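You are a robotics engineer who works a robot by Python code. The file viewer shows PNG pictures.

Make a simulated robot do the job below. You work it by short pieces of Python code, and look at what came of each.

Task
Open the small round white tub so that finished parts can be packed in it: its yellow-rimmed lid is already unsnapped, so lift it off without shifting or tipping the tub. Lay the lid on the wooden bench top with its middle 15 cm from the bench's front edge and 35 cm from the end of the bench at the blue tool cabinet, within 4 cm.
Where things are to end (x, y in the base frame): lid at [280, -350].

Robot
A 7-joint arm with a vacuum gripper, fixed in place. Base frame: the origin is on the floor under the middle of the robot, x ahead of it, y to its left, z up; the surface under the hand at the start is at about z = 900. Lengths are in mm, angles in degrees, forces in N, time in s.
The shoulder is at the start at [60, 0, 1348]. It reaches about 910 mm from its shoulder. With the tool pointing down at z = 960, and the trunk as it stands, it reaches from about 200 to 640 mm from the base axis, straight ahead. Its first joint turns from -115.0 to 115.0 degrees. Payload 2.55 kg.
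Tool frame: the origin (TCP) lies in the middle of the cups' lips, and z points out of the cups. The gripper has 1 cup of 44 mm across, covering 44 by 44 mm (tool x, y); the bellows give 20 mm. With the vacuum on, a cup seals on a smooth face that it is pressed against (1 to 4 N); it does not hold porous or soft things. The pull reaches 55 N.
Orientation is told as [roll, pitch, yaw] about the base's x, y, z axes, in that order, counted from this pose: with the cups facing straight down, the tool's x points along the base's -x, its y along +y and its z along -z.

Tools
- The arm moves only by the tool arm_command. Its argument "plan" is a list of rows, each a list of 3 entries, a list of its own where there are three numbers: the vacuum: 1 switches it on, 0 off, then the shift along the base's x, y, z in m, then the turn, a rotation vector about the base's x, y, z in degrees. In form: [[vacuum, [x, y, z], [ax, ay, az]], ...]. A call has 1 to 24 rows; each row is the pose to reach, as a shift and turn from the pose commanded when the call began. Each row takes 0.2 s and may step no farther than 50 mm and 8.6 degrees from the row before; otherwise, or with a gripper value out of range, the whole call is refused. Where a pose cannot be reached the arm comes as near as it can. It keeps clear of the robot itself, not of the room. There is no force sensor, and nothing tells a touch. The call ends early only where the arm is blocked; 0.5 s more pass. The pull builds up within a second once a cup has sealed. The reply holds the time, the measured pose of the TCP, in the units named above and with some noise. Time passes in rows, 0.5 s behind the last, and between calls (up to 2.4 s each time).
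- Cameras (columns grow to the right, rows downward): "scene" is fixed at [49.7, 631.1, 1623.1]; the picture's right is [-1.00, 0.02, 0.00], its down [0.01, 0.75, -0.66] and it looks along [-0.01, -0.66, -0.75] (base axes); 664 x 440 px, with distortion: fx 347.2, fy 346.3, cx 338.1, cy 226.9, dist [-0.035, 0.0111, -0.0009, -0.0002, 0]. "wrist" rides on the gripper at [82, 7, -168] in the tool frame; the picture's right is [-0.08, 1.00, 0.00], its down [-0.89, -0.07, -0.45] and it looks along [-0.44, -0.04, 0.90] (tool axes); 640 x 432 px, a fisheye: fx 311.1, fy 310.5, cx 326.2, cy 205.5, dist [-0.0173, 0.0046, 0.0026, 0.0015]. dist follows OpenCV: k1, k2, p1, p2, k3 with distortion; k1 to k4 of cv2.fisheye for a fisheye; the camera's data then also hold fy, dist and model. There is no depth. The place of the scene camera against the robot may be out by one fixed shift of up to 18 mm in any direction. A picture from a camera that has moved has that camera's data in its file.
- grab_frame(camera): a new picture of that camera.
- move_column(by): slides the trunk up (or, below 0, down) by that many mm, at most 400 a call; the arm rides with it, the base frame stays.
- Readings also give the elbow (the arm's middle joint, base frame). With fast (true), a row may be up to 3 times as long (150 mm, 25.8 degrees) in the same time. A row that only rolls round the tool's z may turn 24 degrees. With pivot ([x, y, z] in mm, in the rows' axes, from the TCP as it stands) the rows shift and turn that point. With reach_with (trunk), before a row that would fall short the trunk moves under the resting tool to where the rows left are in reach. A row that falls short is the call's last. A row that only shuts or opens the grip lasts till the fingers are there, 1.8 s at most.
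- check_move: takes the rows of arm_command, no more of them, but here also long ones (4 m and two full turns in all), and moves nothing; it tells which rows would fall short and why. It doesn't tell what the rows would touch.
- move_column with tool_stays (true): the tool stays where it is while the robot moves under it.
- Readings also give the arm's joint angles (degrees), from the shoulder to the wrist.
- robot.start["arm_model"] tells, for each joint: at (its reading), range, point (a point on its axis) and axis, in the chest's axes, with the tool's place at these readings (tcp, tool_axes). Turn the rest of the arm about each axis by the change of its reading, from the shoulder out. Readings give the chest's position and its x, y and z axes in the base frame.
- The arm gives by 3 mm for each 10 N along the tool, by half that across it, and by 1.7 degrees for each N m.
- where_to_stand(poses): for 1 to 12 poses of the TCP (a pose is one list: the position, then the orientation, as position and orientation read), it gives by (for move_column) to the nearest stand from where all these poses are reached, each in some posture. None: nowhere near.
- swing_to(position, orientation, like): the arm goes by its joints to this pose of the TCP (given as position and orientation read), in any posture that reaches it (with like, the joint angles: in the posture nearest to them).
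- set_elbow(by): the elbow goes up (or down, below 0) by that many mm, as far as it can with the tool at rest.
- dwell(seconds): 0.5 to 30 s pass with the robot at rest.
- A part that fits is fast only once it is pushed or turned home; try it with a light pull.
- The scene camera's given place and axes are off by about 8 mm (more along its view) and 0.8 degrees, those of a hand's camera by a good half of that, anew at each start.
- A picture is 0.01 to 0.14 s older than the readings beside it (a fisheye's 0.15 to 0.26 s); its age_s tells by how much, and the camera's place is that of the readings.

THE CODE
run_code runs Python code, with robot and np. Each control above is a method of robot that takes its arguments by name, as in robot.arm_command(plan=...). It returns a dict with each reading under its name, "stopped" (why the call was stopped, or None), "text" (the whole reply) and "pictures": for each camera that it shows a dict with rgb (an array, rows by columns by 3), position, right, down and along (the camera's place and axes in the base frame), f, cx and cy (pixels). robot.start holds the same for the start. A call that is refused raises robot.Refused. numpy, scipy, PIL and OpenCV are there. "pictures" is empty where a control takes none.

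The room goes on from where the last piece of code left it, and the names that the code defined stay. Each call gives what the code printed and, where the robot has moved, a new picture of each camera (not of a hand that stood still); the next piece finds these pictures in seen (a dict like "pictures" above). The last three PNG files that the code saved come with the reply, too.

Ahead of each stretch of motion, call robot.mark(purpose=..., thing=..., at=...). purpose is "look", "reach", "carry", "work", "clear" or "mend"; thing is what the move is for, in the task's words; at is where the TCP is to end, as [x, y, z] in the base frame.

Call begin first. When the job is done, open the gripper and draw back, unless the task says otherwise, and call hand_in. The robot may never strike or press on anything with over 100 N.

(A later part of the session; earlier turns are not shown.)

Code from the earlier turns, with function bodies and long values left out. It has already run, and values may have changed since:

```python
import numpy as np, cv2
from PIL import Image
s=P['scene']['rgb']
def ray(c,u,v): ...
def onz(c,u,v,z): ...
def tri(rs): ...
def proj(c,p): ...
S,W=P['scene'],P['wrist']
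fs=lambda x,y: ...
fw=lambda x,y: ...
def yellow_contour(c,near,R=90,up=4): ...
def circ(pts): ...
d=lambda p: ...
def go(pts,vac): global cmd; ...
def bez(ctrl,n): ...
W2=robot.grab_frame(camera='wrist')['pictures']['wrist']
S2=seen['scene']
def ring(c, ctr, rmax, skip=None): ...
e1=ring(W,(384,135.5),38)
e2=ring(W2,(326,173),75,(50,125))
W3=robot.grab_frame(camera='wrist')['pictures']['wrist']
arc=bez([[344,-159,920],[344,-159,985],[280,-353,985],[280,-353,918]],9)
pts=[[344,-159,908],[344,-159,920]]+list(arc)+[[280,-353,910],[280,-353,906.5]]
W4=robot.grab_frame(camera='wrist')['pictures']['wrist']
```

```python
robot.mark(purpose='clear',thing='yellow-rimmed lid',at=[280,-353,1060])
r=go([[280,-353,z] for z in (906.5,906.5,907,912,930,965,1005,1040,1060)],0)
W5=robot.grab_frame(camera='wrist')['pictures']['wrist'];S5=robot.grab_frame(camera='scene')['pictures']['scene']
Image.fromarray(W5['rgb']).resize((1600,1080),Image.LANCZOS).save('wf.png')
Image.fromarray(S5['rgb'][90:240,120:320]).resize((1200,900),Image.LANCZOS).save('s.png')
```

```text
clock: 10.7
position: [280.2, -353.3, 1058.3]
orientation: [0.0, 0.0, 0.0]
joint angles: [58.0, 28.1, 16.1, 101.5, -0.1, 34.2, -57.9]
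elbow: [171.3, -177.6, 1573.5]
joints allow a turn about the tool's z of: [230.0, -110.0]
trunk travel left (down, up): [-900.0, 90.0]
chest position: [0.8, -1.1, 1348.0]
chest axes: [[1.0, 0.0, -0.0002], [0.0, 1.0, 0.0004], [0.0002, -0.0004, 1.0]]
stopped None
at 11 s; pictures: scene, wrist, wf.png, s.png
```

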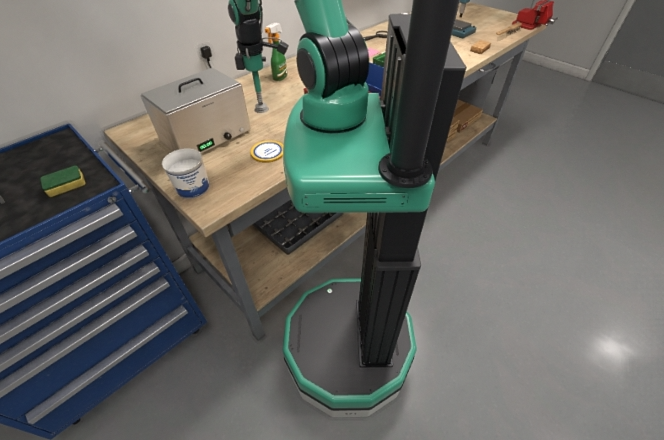

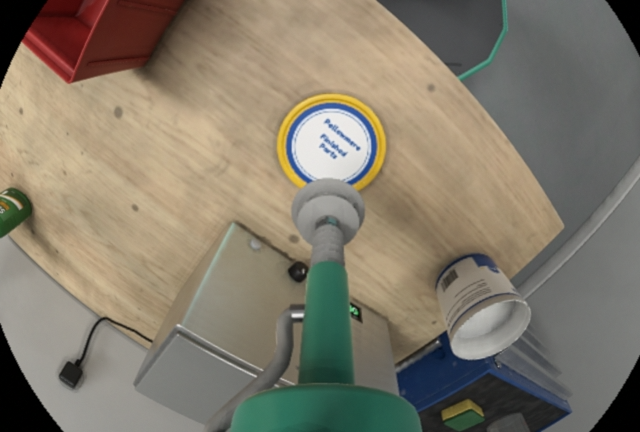

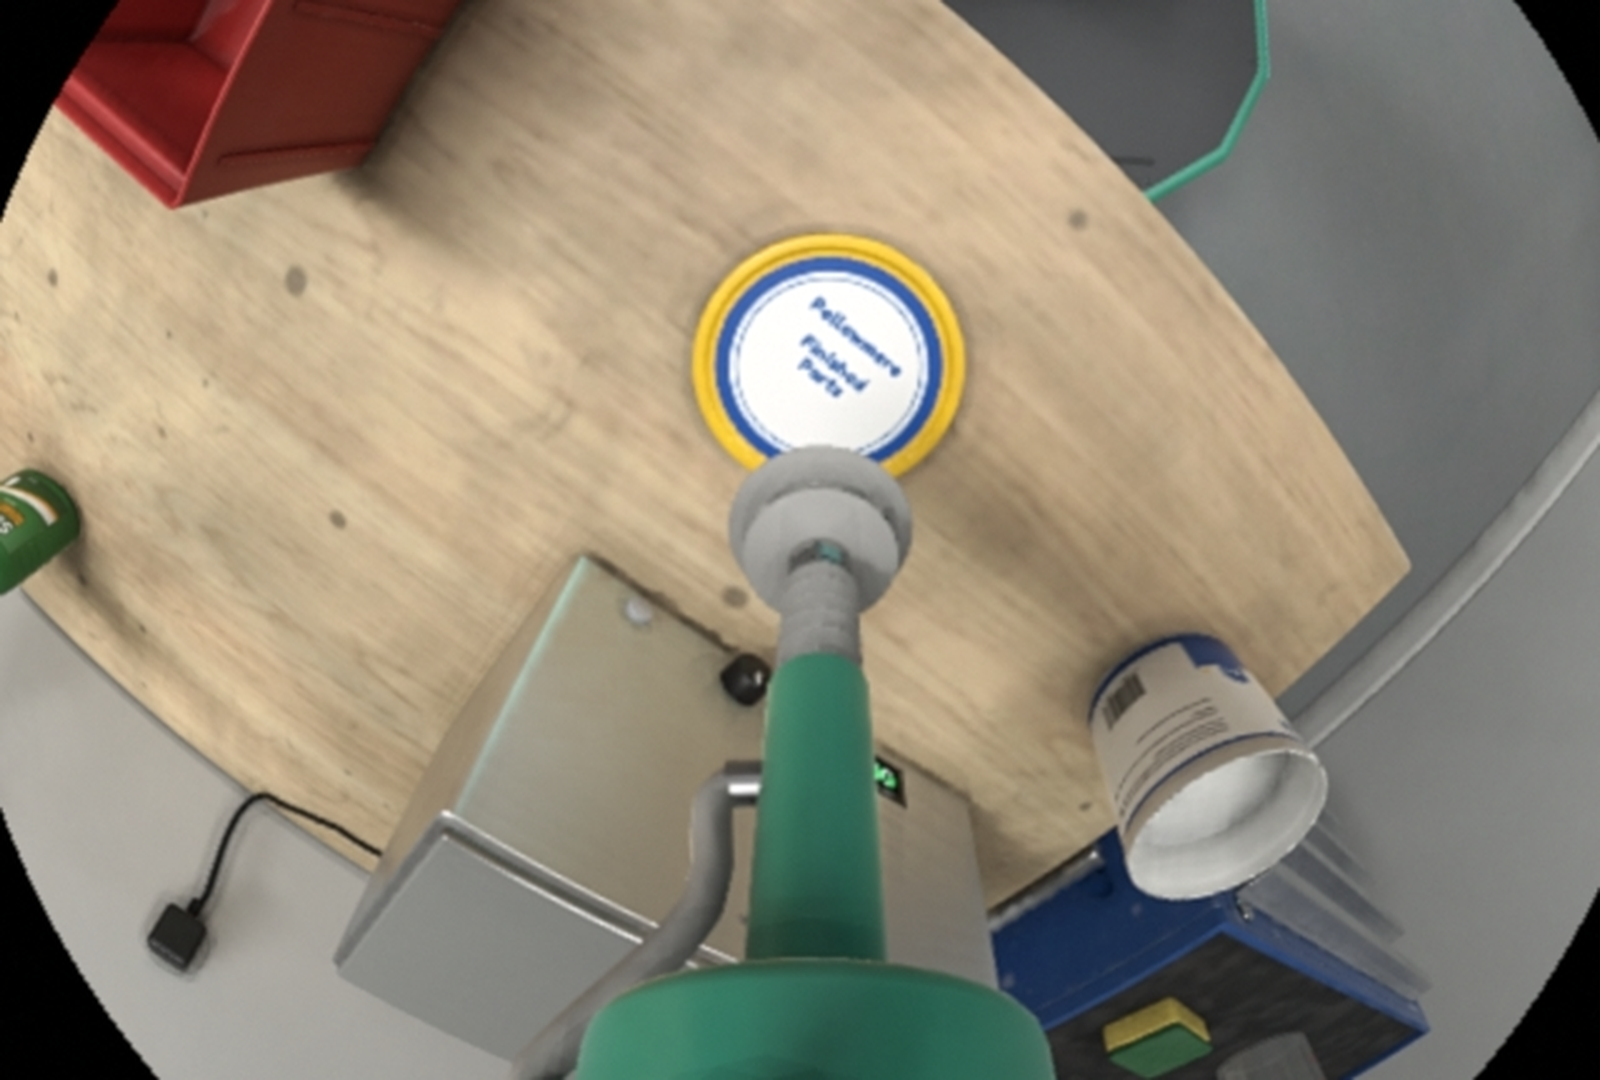

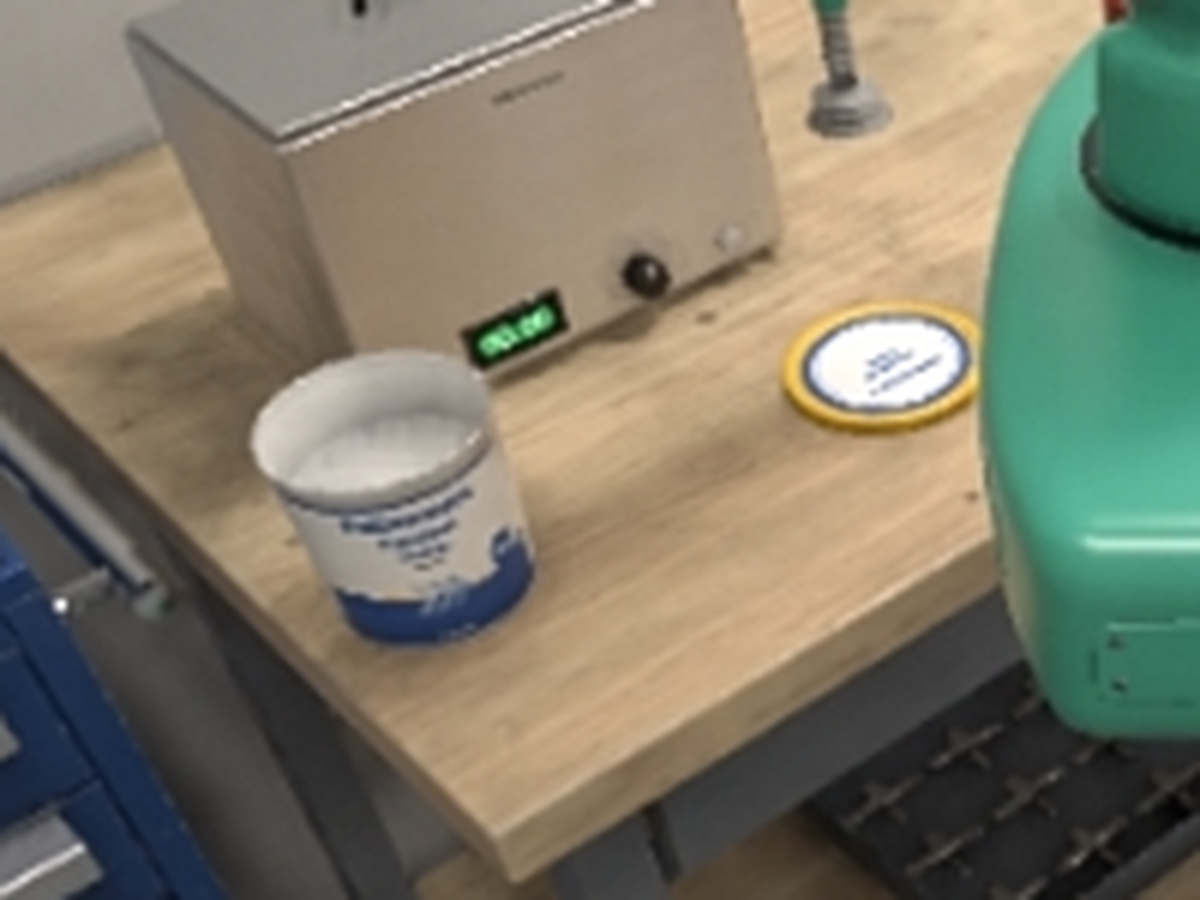

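```python
e5=ring(W5,(331.5,143.5),54,(50,135))
c=circ(np.array([onz(W5,*p,908) for p in e5['bo']]));print('lid',c)
f=lambda x,y:onz(W5,(x+.5)/2.5-.5,(y+.5)/2.5-.5,900)[:2]
A,C,E=f(943,0),f(1410,566),f(1278,697)
u=(A-C)/np.linalg.norm(A-C);n=np.array([-u[1],u[0]])
print('corner',C,'front dir',u,'end dir',(E-C)/np.linalg.norm(E-C))
print('from end',(c[0]-C)@u,'from front',abs((c[0]-C)@n))
a=s[145:200,158:212].astype(np.float32).mean(2);b=S5['rgb'][145:200,158:212].astype(np.float32).mean(2)
print('tub shift px',cv2.phaseCorrelate(a,b))
```

```text
lid (array([ 286.69336053, -349.35237128]), np.float64(48.25208930996117), np.float64(0.12438802065904064))
corner [423.09652483   3.67269024] front dir [-0.70354528 -0.71065043] end dir [ 0.7282615  -0.68529934]
from end 346.84321513383617 from front 151.43414875257955
tub shift px ((-0.03765180162102766, 0.035785392868625365), 0.963896292080114)
at 11 s; pictures: none, as the robot has not moved
```

Request:
hand_in()

```text
Handed in.
```

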